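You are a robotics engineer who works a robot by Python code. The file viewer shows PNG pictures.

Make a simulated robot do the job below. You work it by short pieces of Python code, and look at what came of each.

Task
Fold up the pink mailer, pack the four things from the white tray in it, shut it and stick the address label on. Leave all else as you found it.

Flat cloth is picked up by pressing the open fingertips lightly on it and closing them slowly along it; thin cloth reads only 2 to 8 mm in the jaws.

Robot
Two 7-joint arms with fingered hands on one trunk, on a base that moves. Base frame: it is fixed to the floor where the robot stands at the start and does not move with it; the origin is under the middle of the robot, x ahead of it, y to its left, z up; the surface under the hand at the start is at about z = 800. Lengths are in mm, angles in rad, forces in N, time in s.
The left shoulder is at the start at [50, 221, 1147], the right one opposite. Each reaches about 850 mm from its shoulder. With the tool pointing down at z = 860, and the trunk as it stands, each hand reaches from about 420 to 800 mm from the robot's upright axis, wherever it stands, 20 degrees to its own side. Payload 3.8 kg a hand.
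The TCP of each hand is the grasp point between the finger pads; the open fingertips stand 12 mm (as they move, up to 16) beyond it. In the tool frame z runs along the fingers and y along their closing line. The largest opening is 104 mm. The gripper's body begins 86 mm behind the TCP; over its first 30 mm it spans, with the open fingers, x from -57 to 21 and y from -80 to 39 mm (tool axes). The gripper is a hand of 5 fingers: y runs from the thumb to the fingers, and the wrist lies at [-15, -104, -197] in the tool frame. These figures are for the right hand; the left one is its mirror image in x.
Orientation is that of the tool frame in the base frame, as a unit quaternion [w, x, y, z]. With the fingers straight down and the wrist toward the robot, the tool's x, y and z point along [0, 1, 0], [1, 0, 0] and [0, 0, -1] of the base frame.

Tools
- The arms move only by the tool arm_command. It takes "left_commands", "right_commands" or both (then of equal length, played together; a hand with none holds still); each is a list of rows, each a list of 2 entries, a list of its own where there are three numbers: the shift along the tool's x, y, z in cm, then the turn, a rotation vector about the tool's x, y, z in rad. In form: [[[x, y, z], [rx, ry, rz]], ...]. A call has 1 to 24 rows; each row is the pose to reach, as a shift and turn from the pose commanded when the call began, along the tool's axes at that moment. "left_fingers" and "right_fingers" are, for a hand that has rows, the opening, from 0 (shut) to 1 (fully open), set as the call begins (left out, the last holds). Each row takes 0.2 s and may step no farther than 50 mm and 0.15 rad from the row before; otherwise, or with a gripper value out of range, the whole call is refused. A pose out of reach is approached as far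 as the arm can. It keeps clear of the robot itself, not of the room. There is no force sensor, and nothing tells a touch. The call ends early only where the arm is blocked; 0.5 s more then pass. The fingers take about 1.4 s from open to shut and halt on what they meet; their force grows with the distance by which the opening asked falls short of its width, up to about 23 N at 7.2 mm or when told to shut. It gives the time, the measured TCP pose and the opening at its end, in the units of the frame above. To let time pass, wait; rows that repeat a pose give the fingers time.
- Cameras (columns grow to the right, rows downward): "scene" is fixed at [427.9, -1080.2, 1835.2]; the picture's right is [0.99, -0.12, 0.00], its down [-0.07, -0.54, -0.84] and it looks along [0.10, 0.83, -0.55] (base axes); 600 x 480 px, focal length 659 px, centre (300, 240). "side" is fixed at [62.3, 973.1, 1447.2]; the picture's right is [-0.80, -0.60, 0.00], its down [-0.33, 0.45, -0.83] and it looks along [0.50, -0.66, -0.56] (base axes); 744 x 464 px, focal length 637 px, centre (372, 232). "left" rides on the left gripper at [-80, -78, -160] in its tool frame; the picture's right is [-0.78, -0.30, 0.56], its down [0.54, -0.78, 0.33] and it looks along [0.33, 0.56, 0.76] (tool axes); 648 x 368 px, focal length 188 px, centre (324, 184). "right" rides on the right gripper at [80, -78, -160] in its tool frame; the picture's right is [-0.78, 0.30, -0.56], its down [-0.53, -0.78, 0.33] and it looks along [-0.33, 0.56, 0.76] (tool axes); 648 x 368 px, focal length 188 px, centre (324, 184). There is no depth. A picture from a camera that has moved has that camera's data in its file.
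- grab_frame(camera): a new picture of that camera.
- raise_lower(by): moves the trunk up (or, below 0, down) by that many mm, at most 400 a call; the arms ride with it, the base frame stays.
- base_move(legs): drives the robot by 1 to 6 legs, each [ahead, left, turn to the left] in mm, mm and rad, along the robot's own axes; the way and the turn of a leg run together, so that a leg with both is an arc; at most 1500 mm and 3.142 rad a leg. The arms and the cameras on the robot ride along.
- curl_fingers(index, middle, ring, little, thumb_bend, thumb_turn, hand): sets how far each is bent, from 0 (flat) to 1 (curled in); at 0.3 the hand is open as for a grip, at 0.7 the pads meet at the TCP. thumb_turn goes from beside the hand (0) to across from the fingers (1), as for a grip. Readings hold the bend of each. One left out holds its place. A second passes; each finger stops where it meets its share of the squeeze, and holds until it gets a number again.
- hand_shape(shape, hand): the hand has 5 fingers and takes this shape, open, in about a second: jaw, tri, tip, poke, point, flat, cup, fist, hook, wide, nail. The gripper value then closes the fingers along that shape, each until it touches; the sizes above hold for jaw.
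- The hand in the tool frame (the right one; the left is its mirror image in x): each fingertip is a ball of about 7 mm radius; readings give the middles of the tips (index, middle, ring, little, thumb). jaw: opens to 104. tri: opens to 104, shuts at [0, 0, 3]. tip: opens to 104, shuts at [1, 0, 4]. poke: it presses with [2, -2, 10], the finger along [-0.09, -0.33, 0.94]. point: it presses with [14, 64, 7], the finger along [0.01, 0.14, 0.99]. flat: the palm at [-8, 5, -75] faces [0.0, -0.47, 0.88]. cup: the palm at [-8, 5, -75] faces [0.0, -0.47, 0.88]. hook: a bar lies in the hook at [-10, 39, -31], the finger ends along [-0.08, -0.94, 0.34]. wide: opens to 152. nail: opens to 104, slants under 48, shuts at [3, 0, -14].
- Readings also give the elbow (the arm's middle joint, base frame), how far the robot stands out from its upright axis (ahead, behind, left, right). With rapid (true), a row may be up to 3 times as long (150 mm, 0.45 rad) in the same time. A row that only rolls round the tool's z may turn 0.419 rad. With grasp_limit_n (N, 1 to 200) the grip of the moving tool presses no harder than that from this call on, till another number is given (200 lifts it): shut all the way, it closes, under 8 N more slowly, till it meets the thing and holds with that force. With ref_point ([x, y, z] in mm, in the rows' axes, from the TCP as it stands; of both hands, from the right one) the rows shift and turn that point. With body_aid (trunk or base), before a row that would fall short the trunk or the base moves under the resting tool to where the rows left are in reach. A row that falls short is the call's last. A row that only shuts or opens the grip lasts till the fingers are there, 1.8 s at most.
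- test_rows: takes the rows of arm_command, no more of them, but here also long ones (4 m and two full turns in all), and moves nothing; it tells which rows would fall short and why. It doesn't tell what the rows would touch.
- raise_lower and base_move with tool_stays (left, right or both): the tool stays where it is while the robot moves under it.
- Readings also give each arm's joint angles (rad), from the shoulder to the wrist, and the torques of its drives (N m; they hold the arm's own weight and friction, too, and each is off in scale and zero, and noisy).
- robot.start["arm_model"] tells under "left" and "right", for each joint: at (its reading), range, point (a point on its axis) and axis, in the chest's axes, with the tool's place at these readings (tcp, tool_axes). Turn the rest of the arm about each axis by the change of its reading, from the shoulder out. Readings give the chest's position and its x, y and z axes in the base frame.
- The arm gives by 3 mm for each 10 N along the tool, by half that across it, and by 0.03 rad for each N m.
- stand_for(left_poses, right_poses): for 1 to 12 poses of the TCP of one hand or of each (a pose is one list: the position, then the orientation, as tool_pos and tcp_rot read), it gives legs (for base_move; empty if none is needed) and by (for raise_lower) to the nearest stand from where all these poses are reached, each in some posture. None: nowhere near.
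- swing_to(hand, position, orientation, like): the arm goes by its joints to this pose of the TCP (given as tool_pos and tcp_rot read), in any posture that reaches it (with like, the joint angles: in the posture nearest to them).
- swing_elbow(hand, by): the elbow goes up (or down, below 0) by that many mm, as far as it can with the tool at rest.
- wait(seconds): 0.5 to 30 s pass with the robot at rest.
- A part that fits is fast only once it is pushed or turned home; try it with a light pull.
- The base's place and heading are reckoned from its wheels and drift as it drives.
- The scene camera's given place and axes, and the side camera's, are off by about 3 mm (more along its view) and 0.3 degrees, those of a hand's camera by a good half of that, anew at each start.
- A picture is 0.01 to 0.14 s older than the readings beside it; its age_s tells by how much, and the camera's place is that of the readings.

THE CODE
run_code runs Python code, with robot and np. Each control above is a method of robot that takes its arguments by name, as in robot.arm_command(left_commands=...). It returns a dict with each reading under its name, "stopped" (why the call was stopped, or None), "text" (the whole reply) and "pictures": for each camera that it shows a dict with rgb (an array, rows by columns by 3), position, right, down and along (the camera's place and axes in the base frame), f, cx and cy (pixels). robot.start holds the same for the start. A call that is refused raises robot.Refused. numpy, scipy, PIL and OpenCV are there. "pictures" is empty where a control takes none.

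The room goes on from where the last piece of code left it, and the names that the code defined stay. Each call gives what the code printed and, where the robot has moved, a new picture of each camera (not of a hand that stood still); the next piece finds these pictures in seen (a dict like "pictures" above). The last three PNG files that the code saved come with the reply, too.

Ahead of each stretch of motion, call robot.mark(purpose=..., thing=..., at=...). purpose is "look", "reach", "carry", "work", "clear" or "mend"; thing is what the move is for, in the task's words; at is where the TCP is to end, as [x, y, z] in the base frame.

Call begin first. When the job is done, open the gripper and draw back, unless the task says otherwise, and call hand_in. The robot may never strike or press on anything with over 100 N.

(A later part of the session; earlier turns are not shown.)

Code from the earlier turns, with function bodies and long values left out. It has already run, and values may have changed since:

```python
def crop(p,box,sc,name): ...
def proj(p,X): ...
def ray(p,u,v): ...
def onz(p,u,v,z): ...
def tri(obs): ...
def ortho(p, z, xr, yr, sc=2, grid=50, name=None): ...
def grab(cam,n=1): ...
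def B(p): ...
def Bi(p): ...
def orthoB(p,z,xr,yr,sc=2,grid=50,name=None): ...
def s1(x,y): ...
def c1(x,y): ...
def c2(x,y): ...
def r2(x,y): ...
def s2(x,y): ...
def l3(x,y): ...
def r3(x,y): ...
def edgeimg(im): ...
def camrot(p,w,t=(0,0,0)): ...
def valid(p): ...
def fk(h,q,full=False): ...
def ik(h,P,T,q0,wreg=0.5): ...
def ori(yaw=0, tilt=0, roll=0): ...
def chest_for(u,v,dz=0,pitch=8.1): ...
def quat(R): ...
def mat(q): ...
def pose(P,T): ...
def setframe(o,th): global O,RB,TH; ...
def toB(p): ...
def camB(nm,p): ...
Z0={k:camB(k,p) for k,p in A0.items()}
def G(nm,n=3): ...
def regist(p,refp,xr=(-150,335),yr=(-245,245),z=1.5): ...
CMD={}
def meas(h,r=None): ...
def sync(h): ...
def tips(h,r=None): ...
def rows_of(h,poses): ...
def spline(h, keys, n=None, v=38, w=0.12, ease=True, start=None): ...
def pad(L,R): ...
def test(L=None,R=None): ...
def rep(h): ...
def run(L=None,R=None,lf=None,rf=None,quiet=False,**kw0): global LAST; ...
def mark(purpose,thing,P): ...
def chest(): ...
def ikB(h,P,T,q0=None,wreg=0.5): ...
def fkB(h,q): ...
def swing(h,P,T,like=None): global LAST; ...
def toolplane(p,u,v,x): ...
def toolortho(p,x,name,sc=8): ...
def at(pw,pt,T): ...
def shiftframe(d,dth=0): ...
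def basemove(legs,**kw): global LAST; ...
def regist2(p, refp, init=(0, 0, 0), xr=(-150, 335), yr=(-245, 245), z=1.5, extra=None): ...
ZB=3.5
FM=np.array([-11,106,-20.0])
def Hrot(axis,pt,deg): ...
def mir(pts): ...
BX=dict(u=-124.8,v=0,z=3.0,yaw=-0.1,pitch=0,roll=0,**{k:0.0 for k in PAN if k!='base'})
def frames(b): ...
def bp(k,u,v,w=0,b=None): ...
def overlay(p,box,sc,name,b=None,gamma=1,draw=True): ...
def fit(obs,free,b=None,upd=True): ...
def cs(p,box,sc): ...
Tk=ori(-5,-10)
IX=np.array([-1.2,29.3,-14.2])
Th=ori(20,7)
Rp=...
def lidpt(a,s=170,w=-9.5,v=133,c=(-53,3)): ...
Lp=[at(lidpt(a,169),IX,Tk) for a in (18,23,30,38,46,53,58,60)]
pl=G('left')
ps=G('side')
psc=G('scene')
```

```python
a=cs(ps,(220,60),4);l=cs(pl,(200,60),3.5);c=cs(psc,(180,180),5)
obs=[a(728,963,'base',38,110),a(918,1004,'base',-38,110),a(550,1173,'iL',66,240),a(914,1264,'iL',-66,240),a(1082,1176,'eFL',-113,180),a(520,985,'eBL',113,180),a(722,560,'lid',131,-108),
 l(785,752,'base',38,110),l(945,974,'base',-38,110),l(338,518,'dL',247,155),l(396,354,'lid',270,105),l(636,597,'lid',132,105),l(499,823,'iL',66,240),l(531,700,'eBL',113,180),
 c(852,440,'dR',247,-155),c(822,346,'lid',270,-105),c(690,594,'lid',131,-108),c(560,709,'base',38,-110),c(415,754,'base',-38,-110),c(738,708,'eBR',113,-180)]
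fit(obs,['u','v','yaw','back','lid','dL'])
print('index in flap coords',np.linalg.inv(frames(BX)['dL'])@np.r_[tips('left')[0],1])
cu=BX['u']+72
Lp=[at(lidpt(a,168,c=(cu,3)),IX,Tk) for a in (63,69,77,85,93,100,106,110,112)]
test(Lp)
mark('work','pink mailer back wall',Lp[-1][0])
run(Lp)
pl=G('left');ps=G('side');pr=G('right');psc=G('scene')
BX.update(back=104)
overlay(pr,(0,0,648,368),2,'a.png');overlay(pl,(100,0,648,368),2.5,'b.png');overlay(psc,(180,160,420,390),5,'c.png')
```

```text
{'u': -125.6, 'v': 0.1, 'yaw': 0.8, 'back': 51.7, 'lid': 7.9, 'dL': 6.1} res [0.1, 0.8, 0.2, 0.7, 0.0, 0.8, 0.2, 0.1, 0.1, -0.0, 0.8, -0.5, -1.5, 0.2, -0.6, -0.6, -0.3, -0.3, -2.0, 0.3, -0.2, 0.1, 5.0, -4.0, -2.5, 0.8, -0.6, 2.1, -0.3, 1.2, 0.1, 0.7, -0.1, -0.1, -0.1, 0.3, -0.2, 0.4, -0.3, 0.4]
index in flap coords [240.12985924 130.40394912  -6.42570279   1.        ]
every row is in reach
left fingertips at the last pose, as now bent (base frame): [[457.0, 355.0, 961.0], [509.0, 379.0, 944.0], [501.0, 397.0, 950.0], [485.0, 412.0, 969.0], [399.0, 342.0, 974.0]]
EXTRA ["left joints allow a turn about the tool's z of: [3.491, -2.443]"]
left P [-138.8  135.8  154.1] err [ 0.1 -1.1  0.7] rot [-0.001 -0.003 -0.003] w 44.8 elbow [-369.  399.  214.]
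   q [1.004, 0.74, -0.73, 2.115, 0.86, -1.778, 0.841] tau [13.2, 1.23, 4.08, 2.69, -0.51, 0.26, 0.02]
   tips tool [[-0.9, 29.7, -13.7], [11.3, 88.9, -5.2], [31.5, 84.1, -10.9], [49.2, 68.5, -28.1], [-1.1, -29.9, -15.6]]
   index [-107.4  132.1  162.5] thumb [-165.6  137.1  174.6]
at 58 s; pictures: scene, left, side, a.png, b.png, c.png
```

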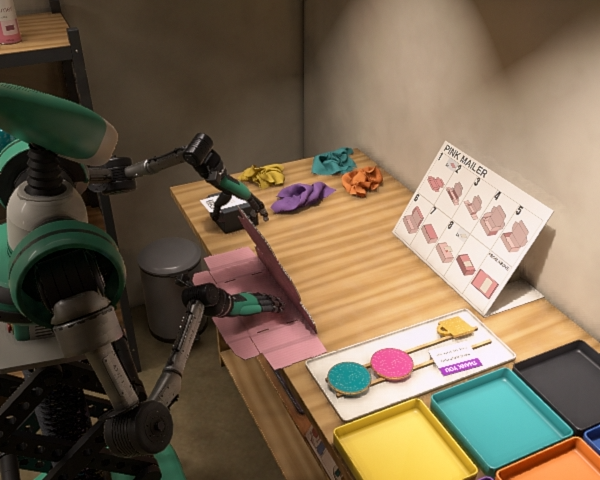

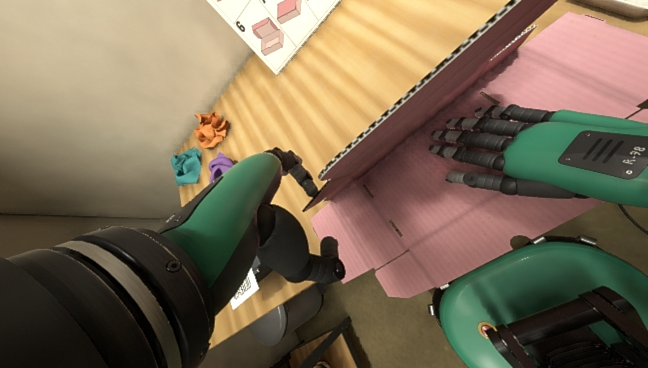

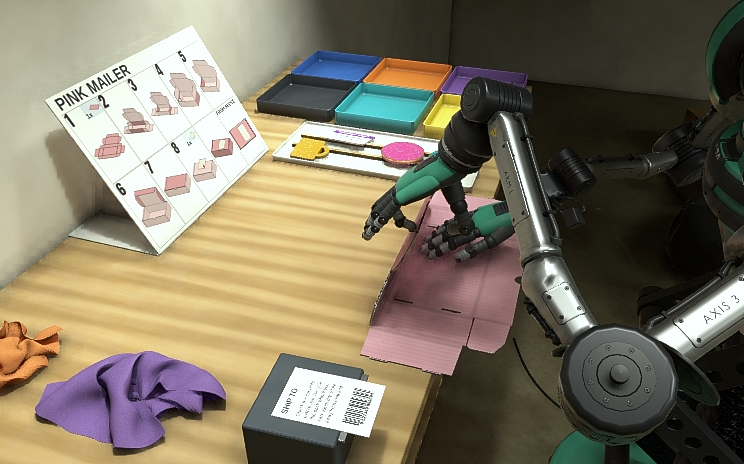

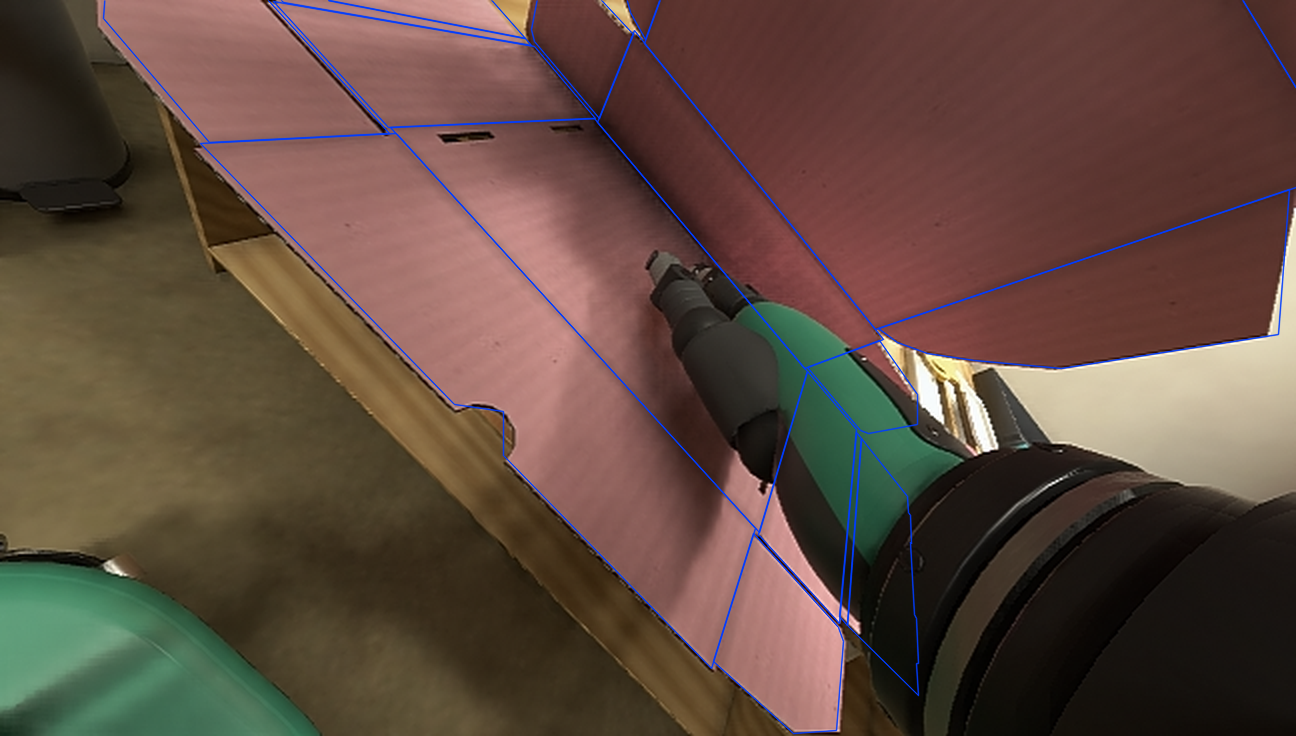

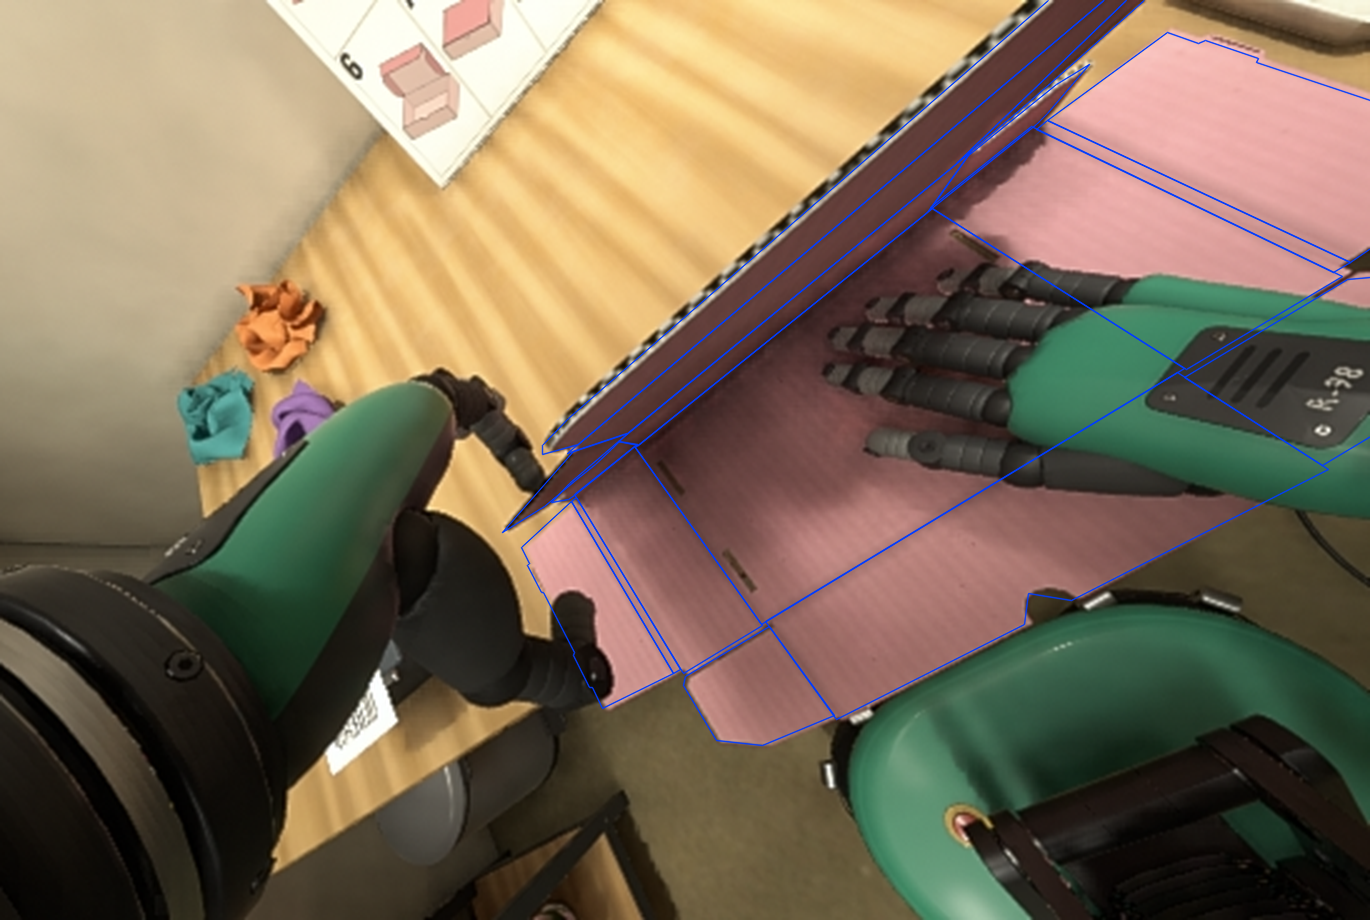

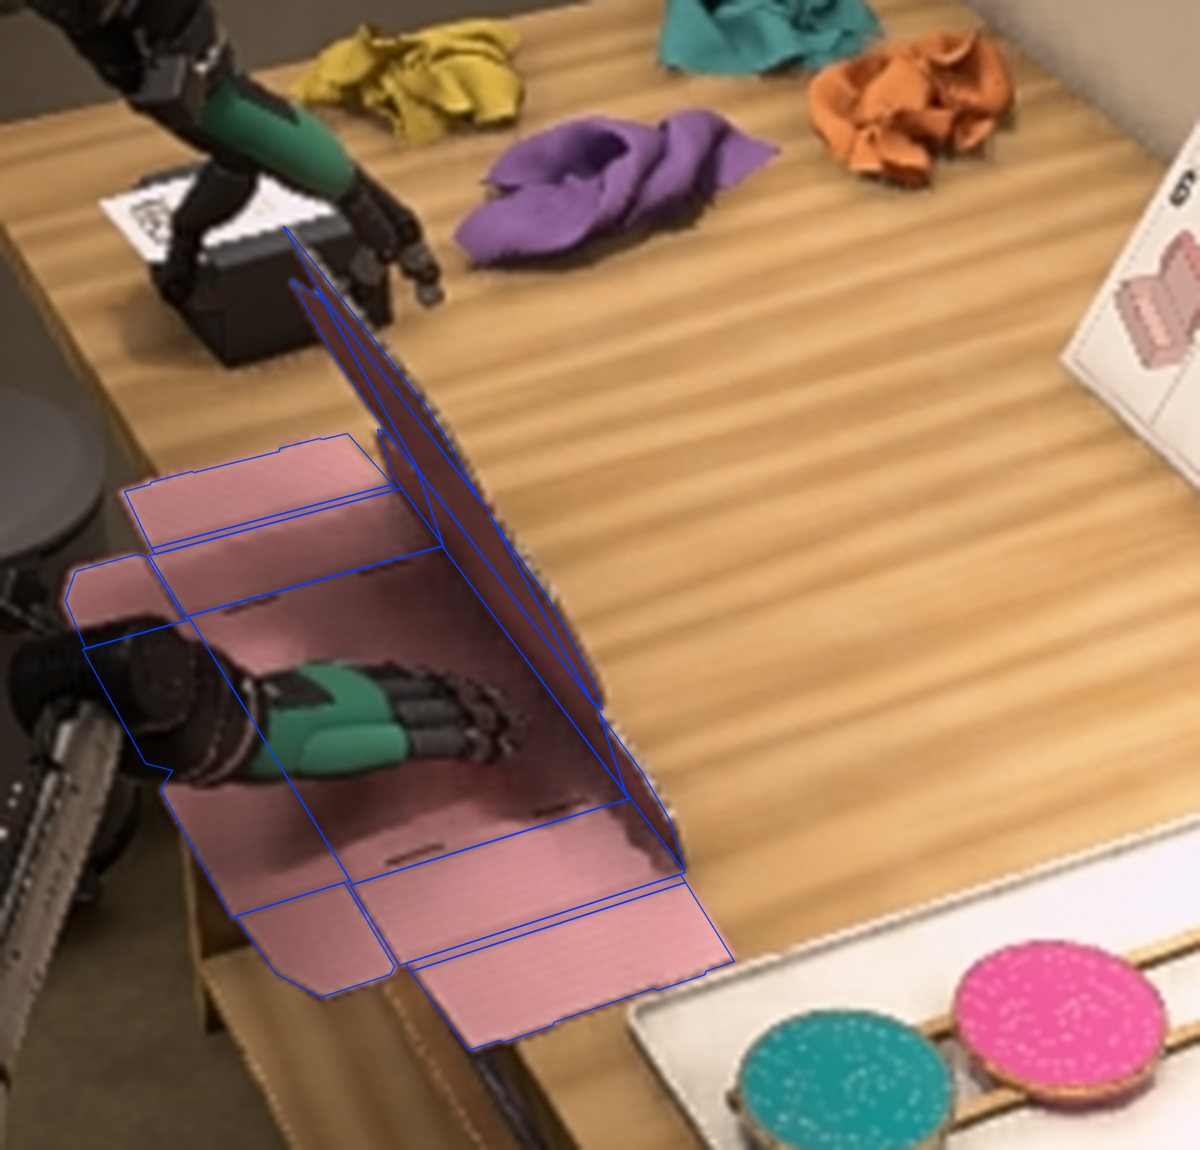

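```python
Lp=[at(lidpt(a,168,c=(cu,3)),IX,Tk) for a in (108,100,92,86,84)]
mark('clear','pink mailer back wall',Lp[-1][0])
run(Lp)
pl=G('left');ps=G('side');pr=G('right');psc=G('scene')
BX.update(back=90,lid=0,dL=0)
overlay(pr,(0,0,648,368),2,'a.png');overlay(pl,(100,0,648,368),2.5,'b.png');overlay(ps,(300,100,560,400),4,'c.png')
```

```text
EXTRA ["left joints allow a turn about the tool's z of: [2.094, -2.094]"]
left P [-58.4 137.1 158.9] err [-0.7  0.2 -1.3] rot [ 0.001  0.001 -0.003] w 44.2 elbow [-335.  367.  229.]
   q [1.138, 0.599, -0.771, 1.773, 0.82, -1.707, 0.681] tau [15.97, 0.96, 4.84, 4.17, -0.67, 0.53, 0.22]
   tips tool [[-0.9, 29.7, -13.7], [11.3, 88.9, -5.2], [31.5, 84.1, -10.9], [49.2, 68.5, -28.1], [-1.1, -29.9, -15.6]]
   index [-27.  133.3 167.2] thumb [-85.1 138.4 179.5]
at 59 s; pictures: scene, left, side, a.png, b.png, c.png
```

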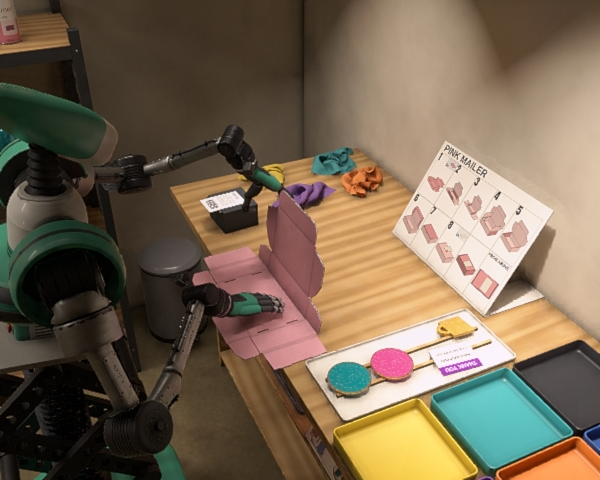

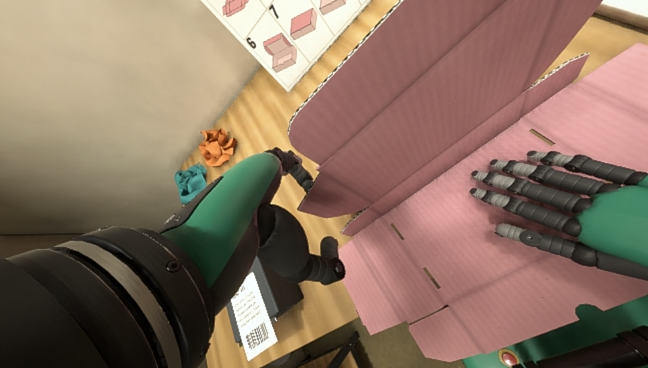

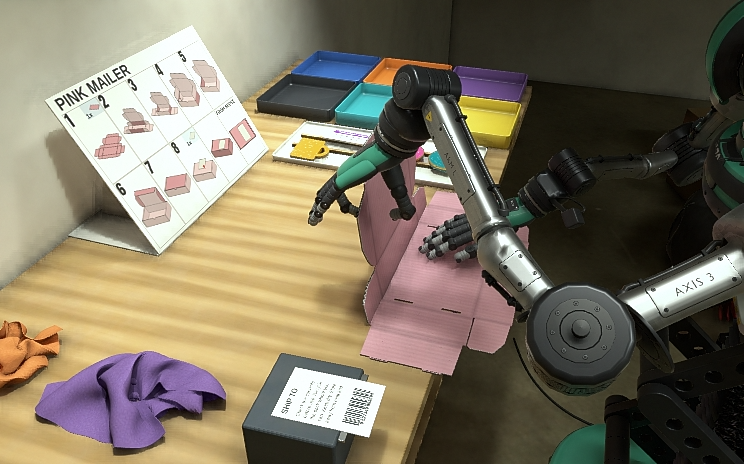

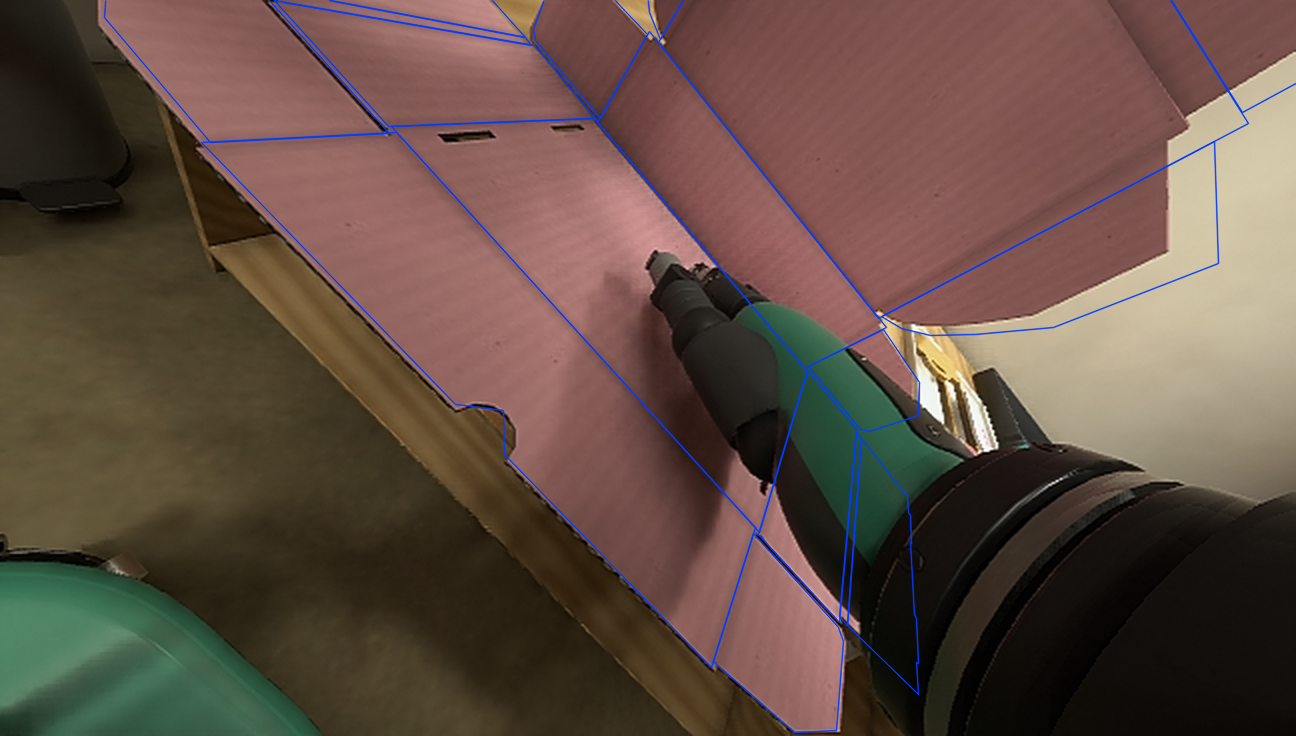

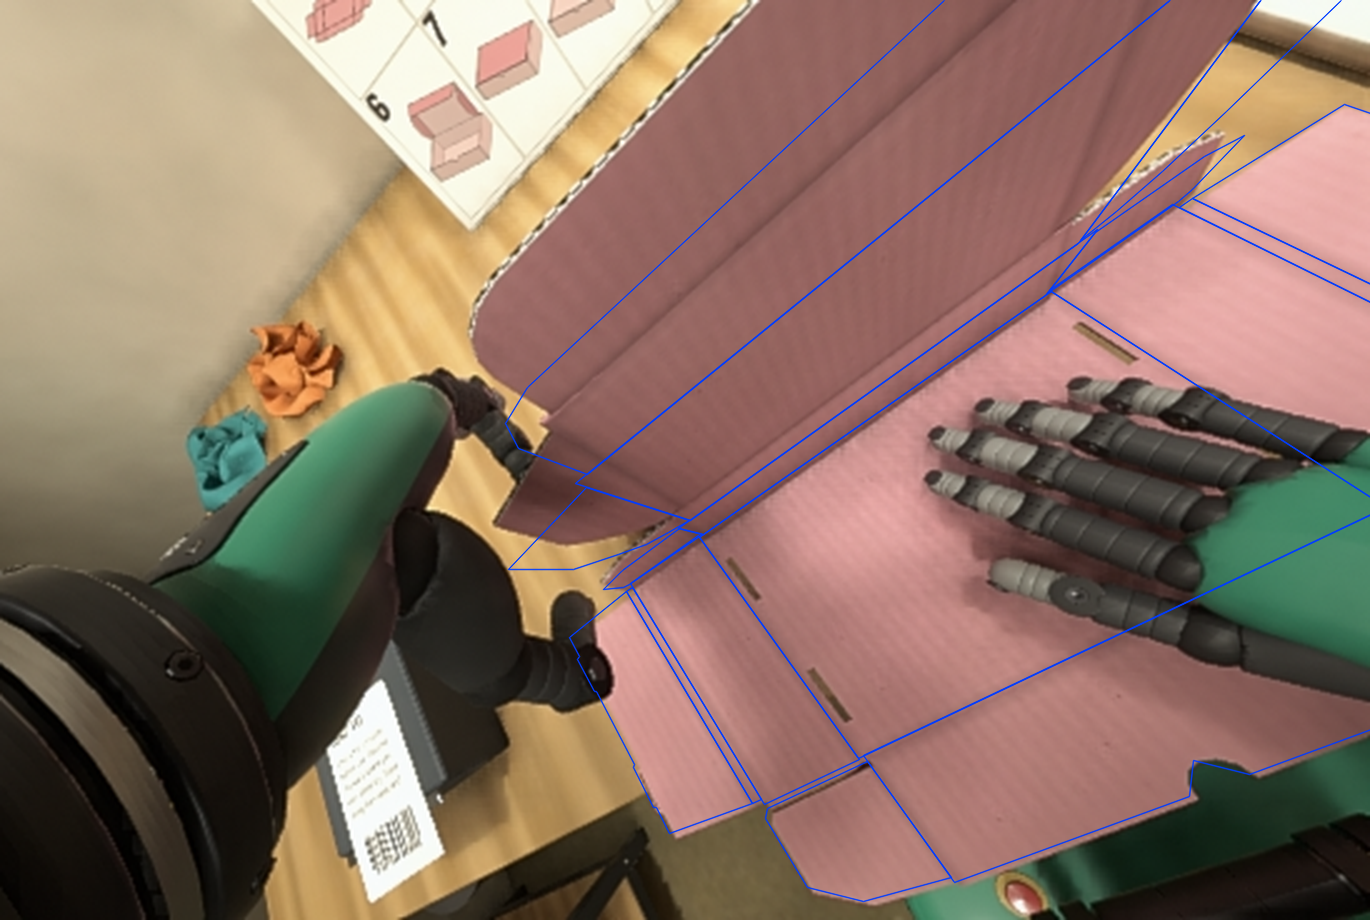

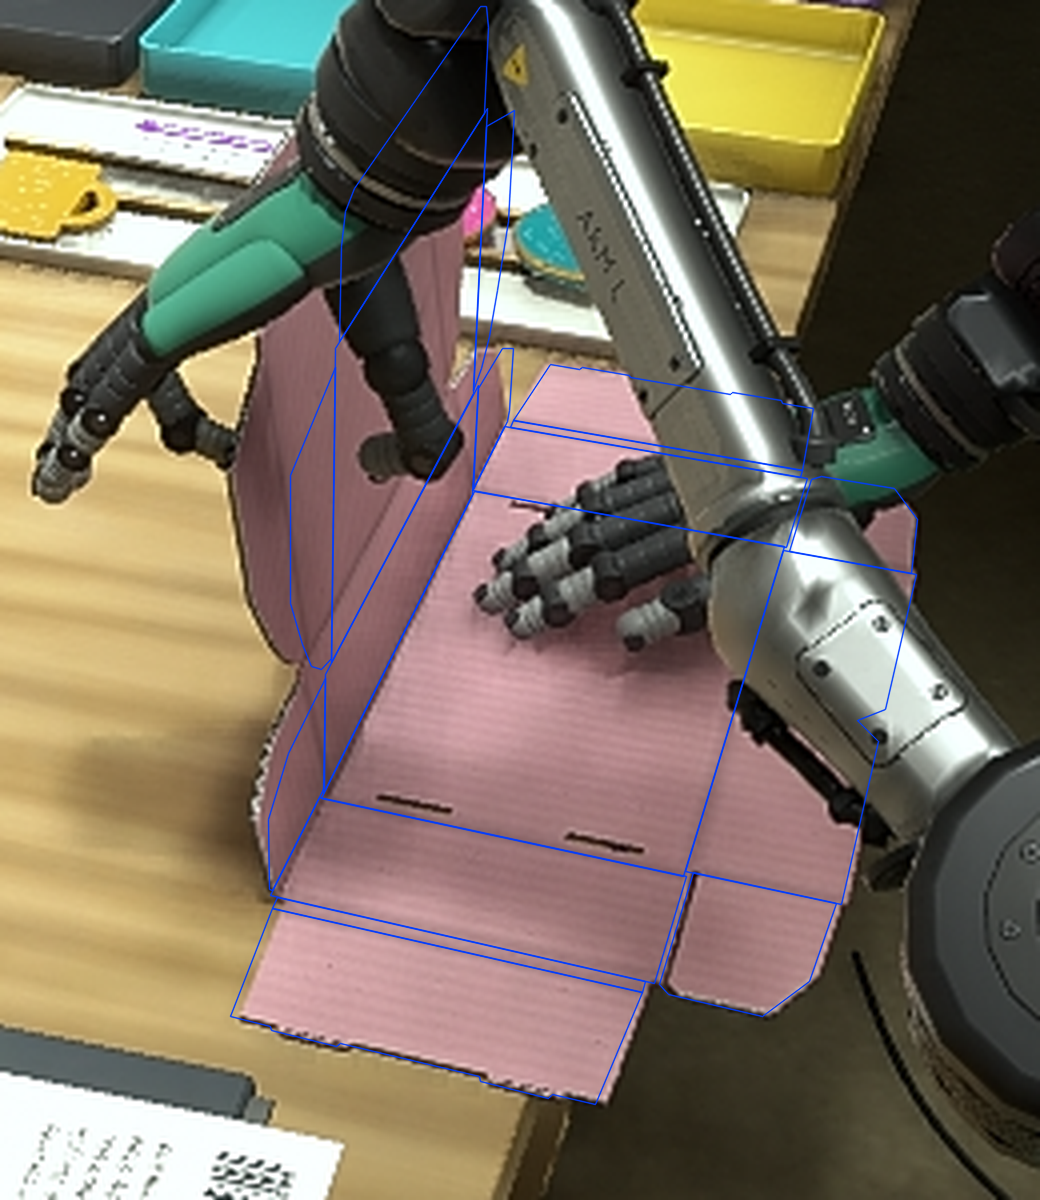

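```python
a=cs(ps,(300,100),4);l=cs(pl,(100,0),2.5);r_=cs(pr,(0,0),2)
obs=[a(414,803,'base',38,110),a(604,842,'base',-38,110),a(303,662,'lid',131,108),a(256,812,'eBL',113,180),
 l(744,578,'base',38,110),l(830,695,'base',-38,110),l(1106,342,'base',38,-110),l(498,523,'dL',247,155),l(543,425,'lid',270,105),l(1223,134,'eBR',113,-180),l(603,582,'eBL',113,180),
 r_(1168,251,'dR',247,-155),r_(1168,141,'dR',262,-105),r_(1188,128,'lid',270,-105),r_(881,314,'lid',132,-107),r_(662,40,'lid',132,107),r_(567,128,'base',38,110),r_(467,136,'base',-38,110),r_(918,372,'eBR',113,-180)]
fit(obs,['u','v','yaw','back','lid','dL','dR'])
print('index in flap coords',np.linalg.inv(frames(BX)['dL'])@np.r_[tips('left')[0],1])
overlay(pl,(100,0,648,368),2.5,'b.png')
```

```text
{'u': -127.1, 'v': -1.3, 'yaw': 1.7, 'back': 76.4, 'lid': 7.1, 'dL': 3.1, 'dR': -3.0} res [0.8, 0.9, 1.1, 0.8, -0.1, 0.6, -0.3, 1.6, -0.5, 0.4, 0.0, -0.0, -1.5, -1.4, -3.2, 1.5, -0.5, 0.0, -3.4, -3.4, -1.4, 0.1, 0.6, -1.8, -1.7, 0.1, 1.5, -1.2, -0.8, -1.1, 0.5, 1.4, 0.2, 0.2, 0.2, 0.8, -1.3, 17.1]
index in flap coords [239.25433128 131.17464915  -7.59316703   1.        ]
at 59 s; pictures: b.png
```

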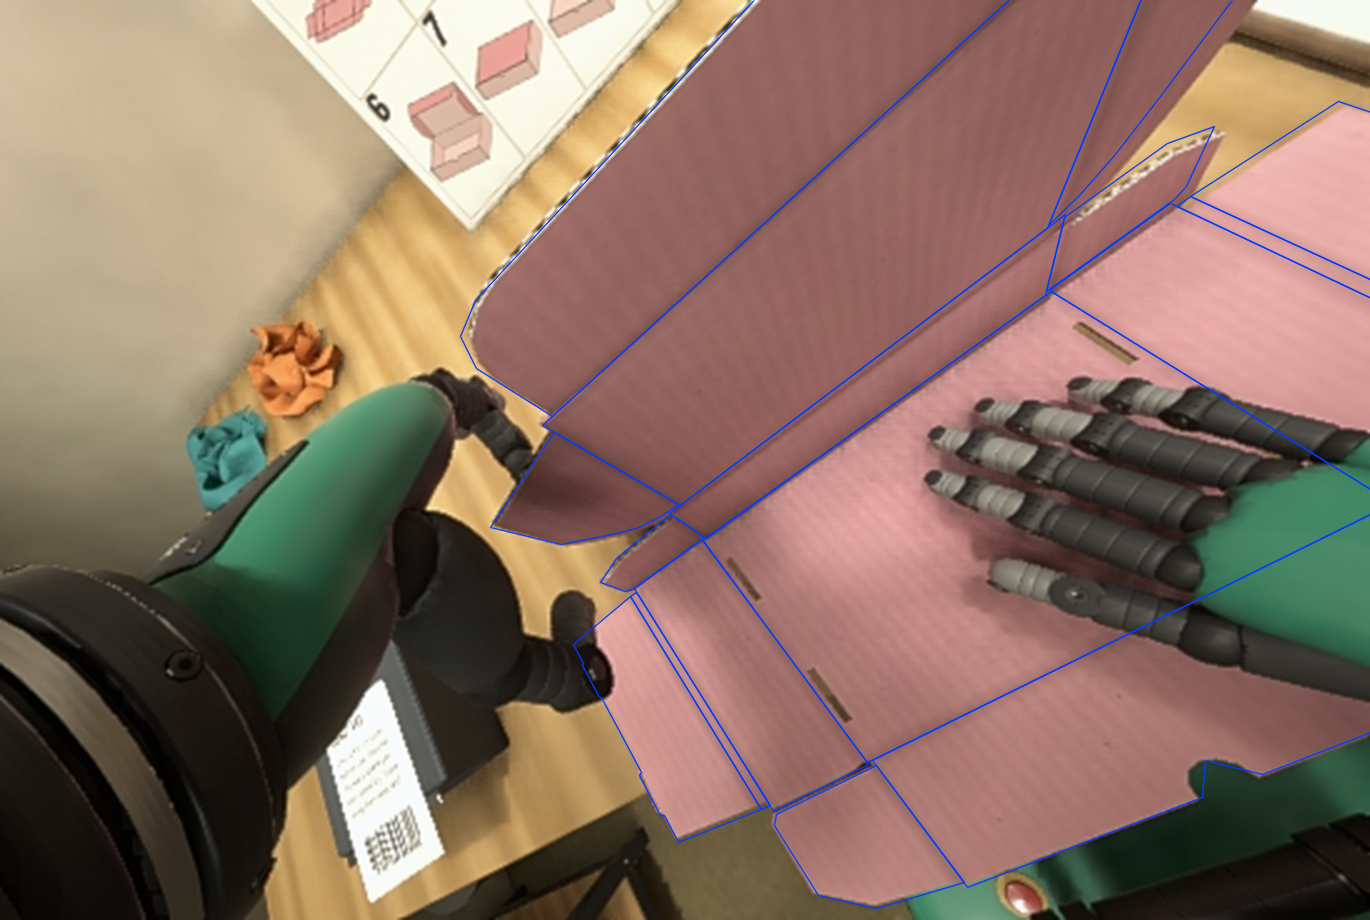

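```python
Lp=[at(lidpt(a,168,c=(cu,3)),IX,Tk) for a in (80,73,68,66)]
run(Lp)
pl=G('left');ps=G('side');pr=G('right');psc=G('scene')
BX.update(u=-126,v=0,yaw=0.9,back=62,lid=5,dL=0,dR=0)
overlay(pr,(0,0,648,368),2,'a.png');overlay(pl,(100,0,648,368),2.5,'b.png');overlay(ps,(250,100,560,400),4,'c.png')
```

```text
EXTRA ["left joints allow a turn about the tool's z of: [1.571, -1.745]"]
left P [ -8.3 138.1 143. ] err [-0.6  1.1 -0.7] rot [ 0.001  0.001 -0.003] w 44.1 elbow [-316.  343.  234.]
   q [1.19, 0.51, -0.803, 1.539, 0.782, -1.609, 0.579] tau [17.02, 0.87, 4.53, 4.52, -0.78, 0.53, 0.16]
   tips tool [[-0.9, 29.7, -13.7], [11.3, 88.9, -5.2], [31.5, 84.1, -10.9], [49.2, 68.5, -28.1], [-1.1, -29.9, -15.6]]
   index [ 23.1 134.3 151.3] thumb [-35.  139.3 163.6]
at 60 s; pictures: scene, left, side, a.png, b.png, c.png
```

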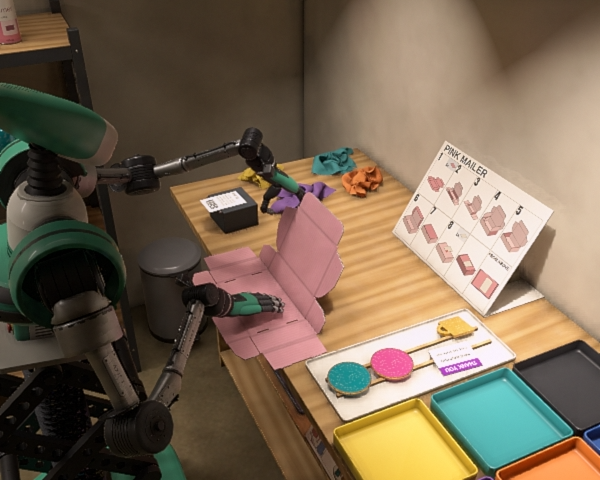

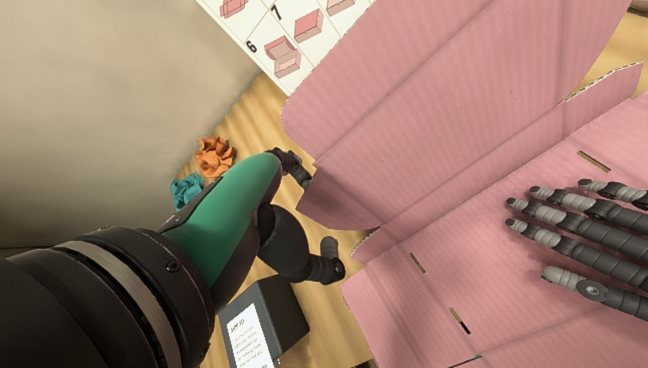

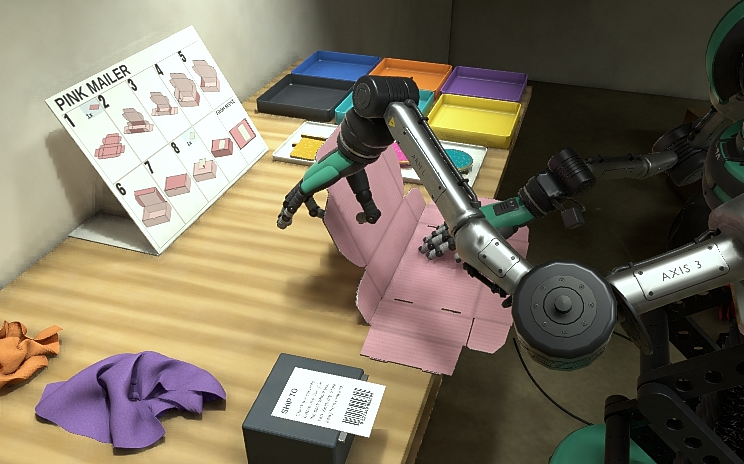

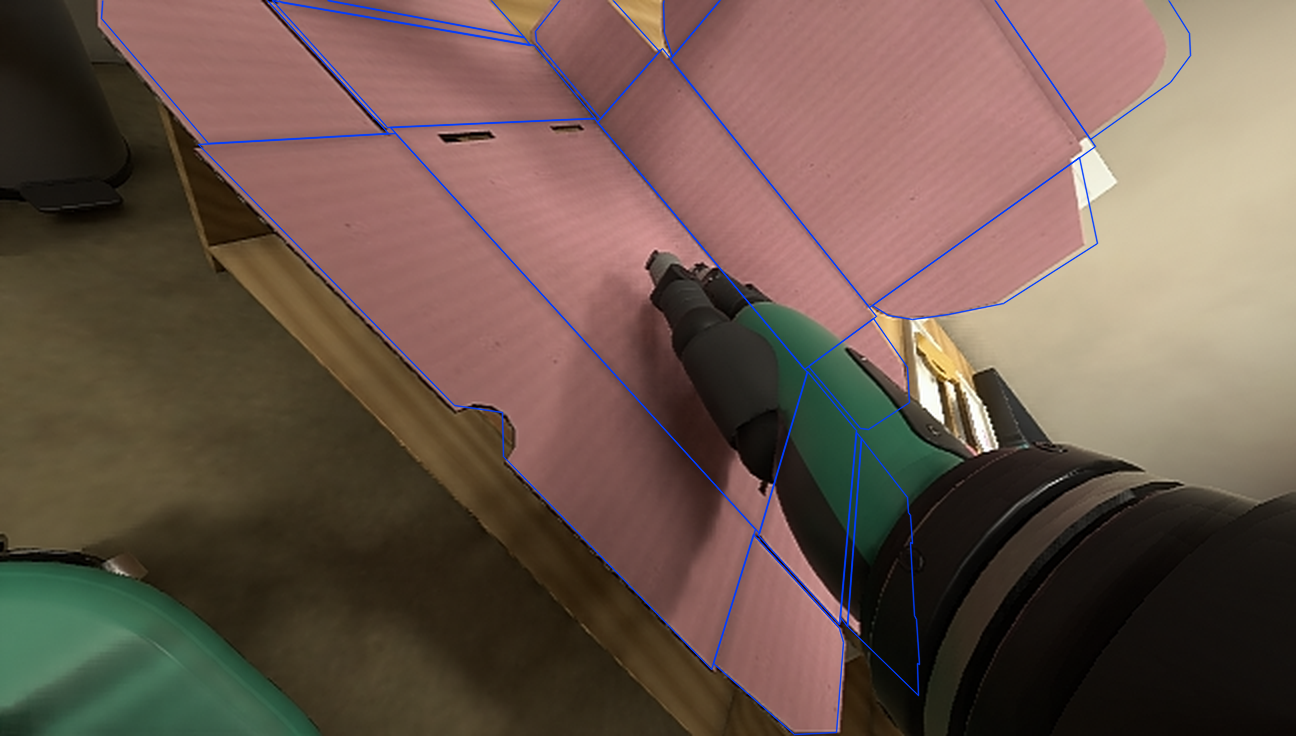

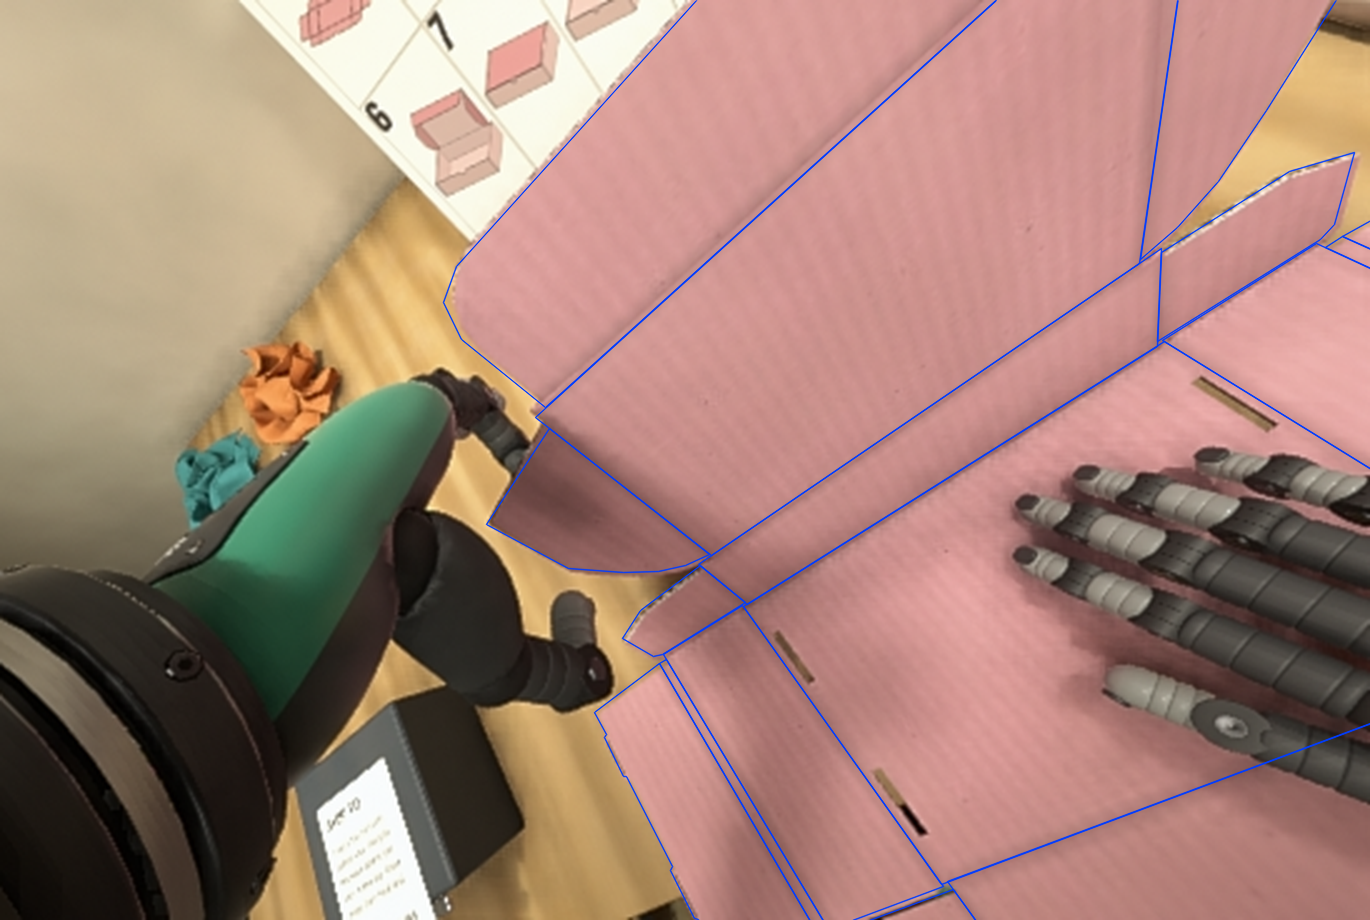

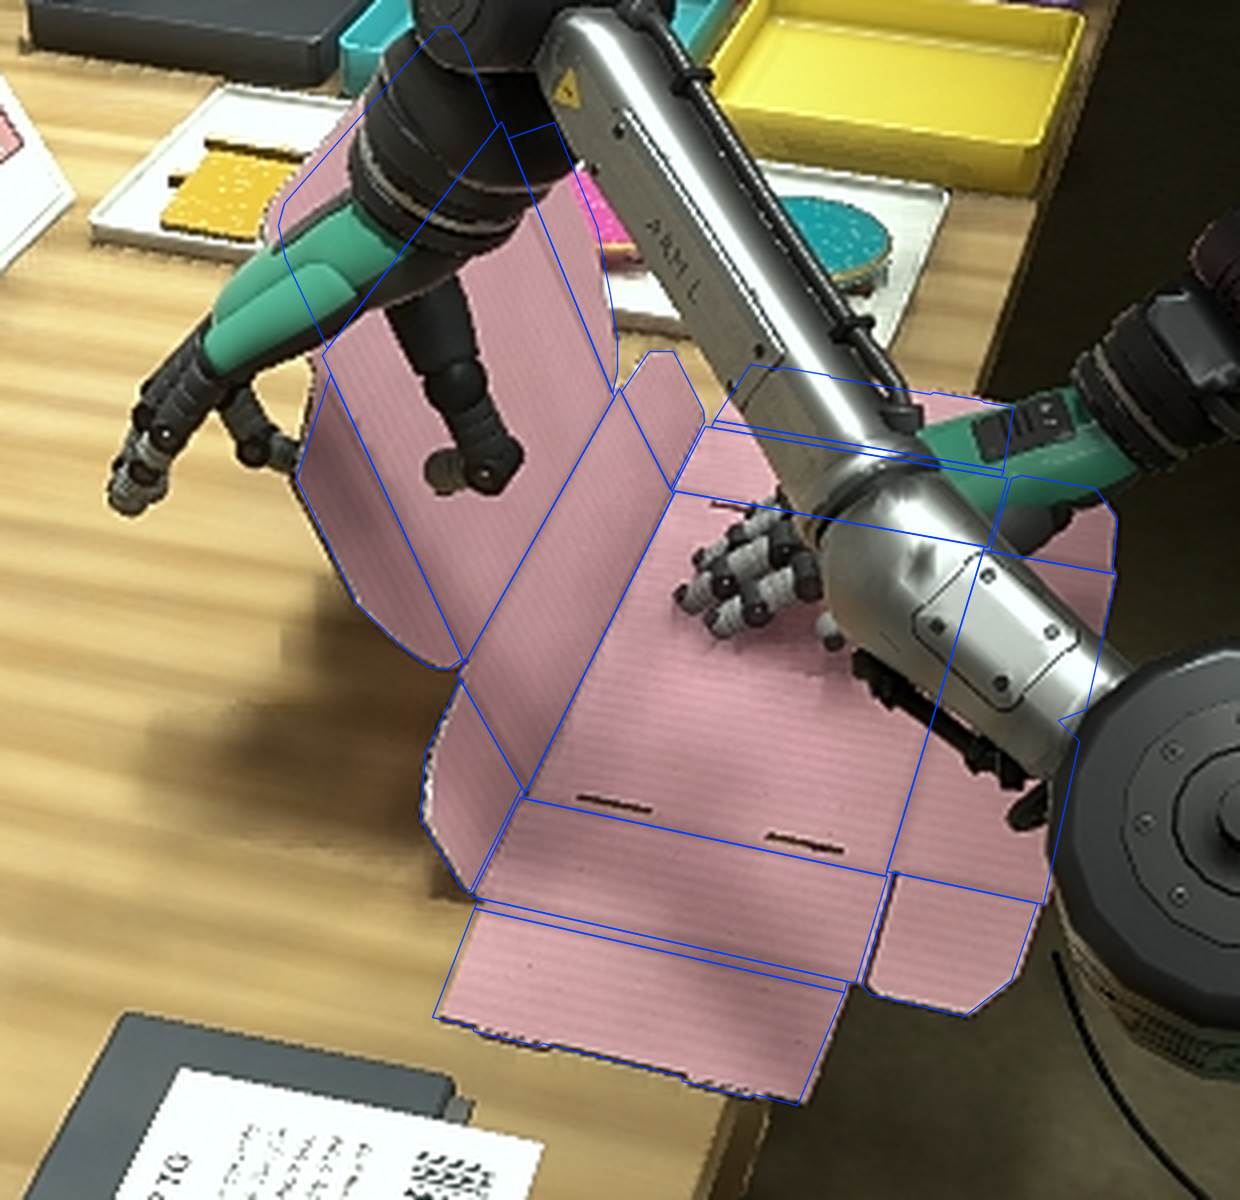

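```python
Rp=spline('right',[at([-90,-30,18],FM,Th),at([-130,-34,18],FM,Th),at([-134,-35,10],FM,Th)],v=20)+[at([-134,-35,z],FM,Th) for z in (5,2)]
angs=(70,78,88,99,110,120,129,137,143,147)
Lp=[at(lidpt(a,168,c=(cu,3)),IX,ori(-5-8*max(0,a-100)/47,-10-6*max(0,a-100)/47)) for a in angs]
test([CMD['left']]*len(Rp)+Lp,Rp)
```

```text
every row is in reach
left fingertips at the last pose, as now bent (base frame): [[379.0, 330.0, 902.0], [432.0, 346.0, 878.0], [427.0, 366.0, 884.0], [416.0, 383.0, 905.0], [321.0, 325.0, 920.0]]
right fingertips at the last pose, as now bent (base frame): [[460.0, 199.0, 804.0], [482.0, 187.0, 801.0], [489.0, 165.0, 804.0], [484.0, 132.0, 813.0], [410.0, 196.0, 823.0]]
at 60 s; pictures: scene, side
```

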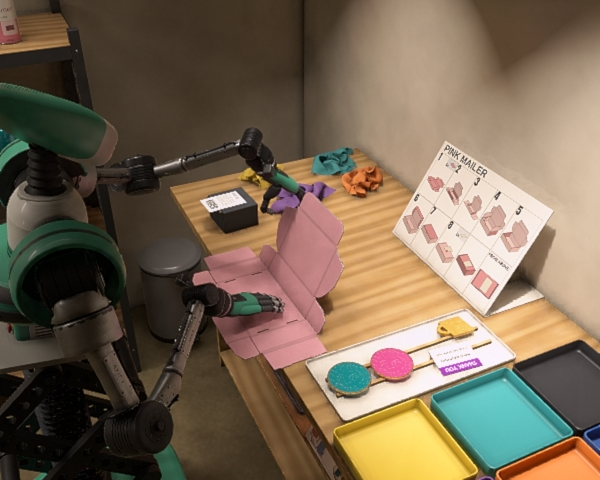

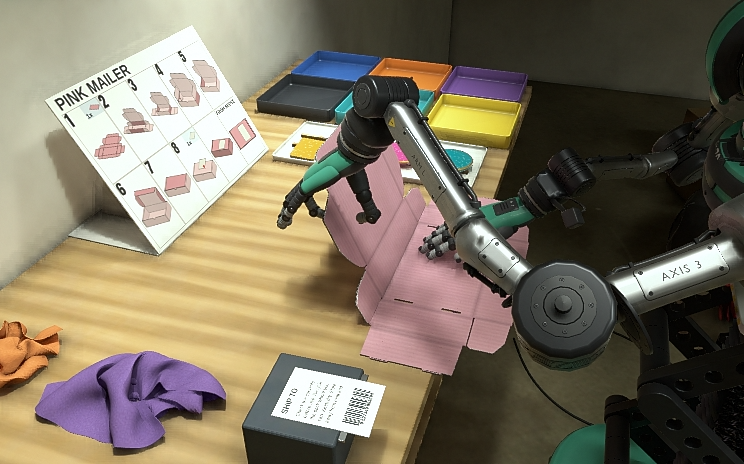

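```python
mark('work','pink mailer back wall',Lp[-1][0])
run(None,Rp); print(np.round(tips('right'),1))
pl=G('left'); overlay(pl,(100,0,648,368),2,'a.png')
c=regist2(pl,Z0['left'],(-126,0,0.9),xr=(-130,60),yr=(60,250),z=ZB); print(c)
if abs(c[1][0]+126)<5:
    run(Lp); rep('right')
    pl=G('left');ps=G('side');pr=G('right');psc=G('scene')
    BX.update(back=139,lid=8,dL=5)
    overlay(ps,(300,120,600,400),4,'c.png');overlay(psc,(150,180,390,390),5,'b.png')
```

```text
EXTRA ["right joints allow a turn about the tool's z of: [1.571, -4.363]"]
right P [-235.   -58.6  -27.7] err [-0.7  1.2  3.1] rot [ 0.002 -0.005 -0.006] w 0.0 elbow [-534. -387.  102.]
   q [0.157, 0.663, -0.785, 2.328, -0.007, -1.197, 0.712] tau [4.07, 3.25, 3.08, 4.43, 0.19, 0.13, 0.22]
   tips tool [[12.4, 97.3, -24.8], [-11.1, 107.4, -21.0], [-32.8, 97.8, -24.4], [-54.2, 74.5, -36.6], [39.9, 56.7, -46.8]]
   index [-151.3  -15.5    9.2] thumb [-201.1   -4.1   25.9]
[[-151.3  -15.5    9.2]
 [-133.5  -34.1    6.7]
 [-135.5  -57.9    8.9]
 [-151.6  -86.4   18. ]
 [-201.1   -4.1   25.9]]
(0.989, array([-140.54,   -4.13,    3.96]))
at 62 s; pictures: scene, right, side, a.png
```

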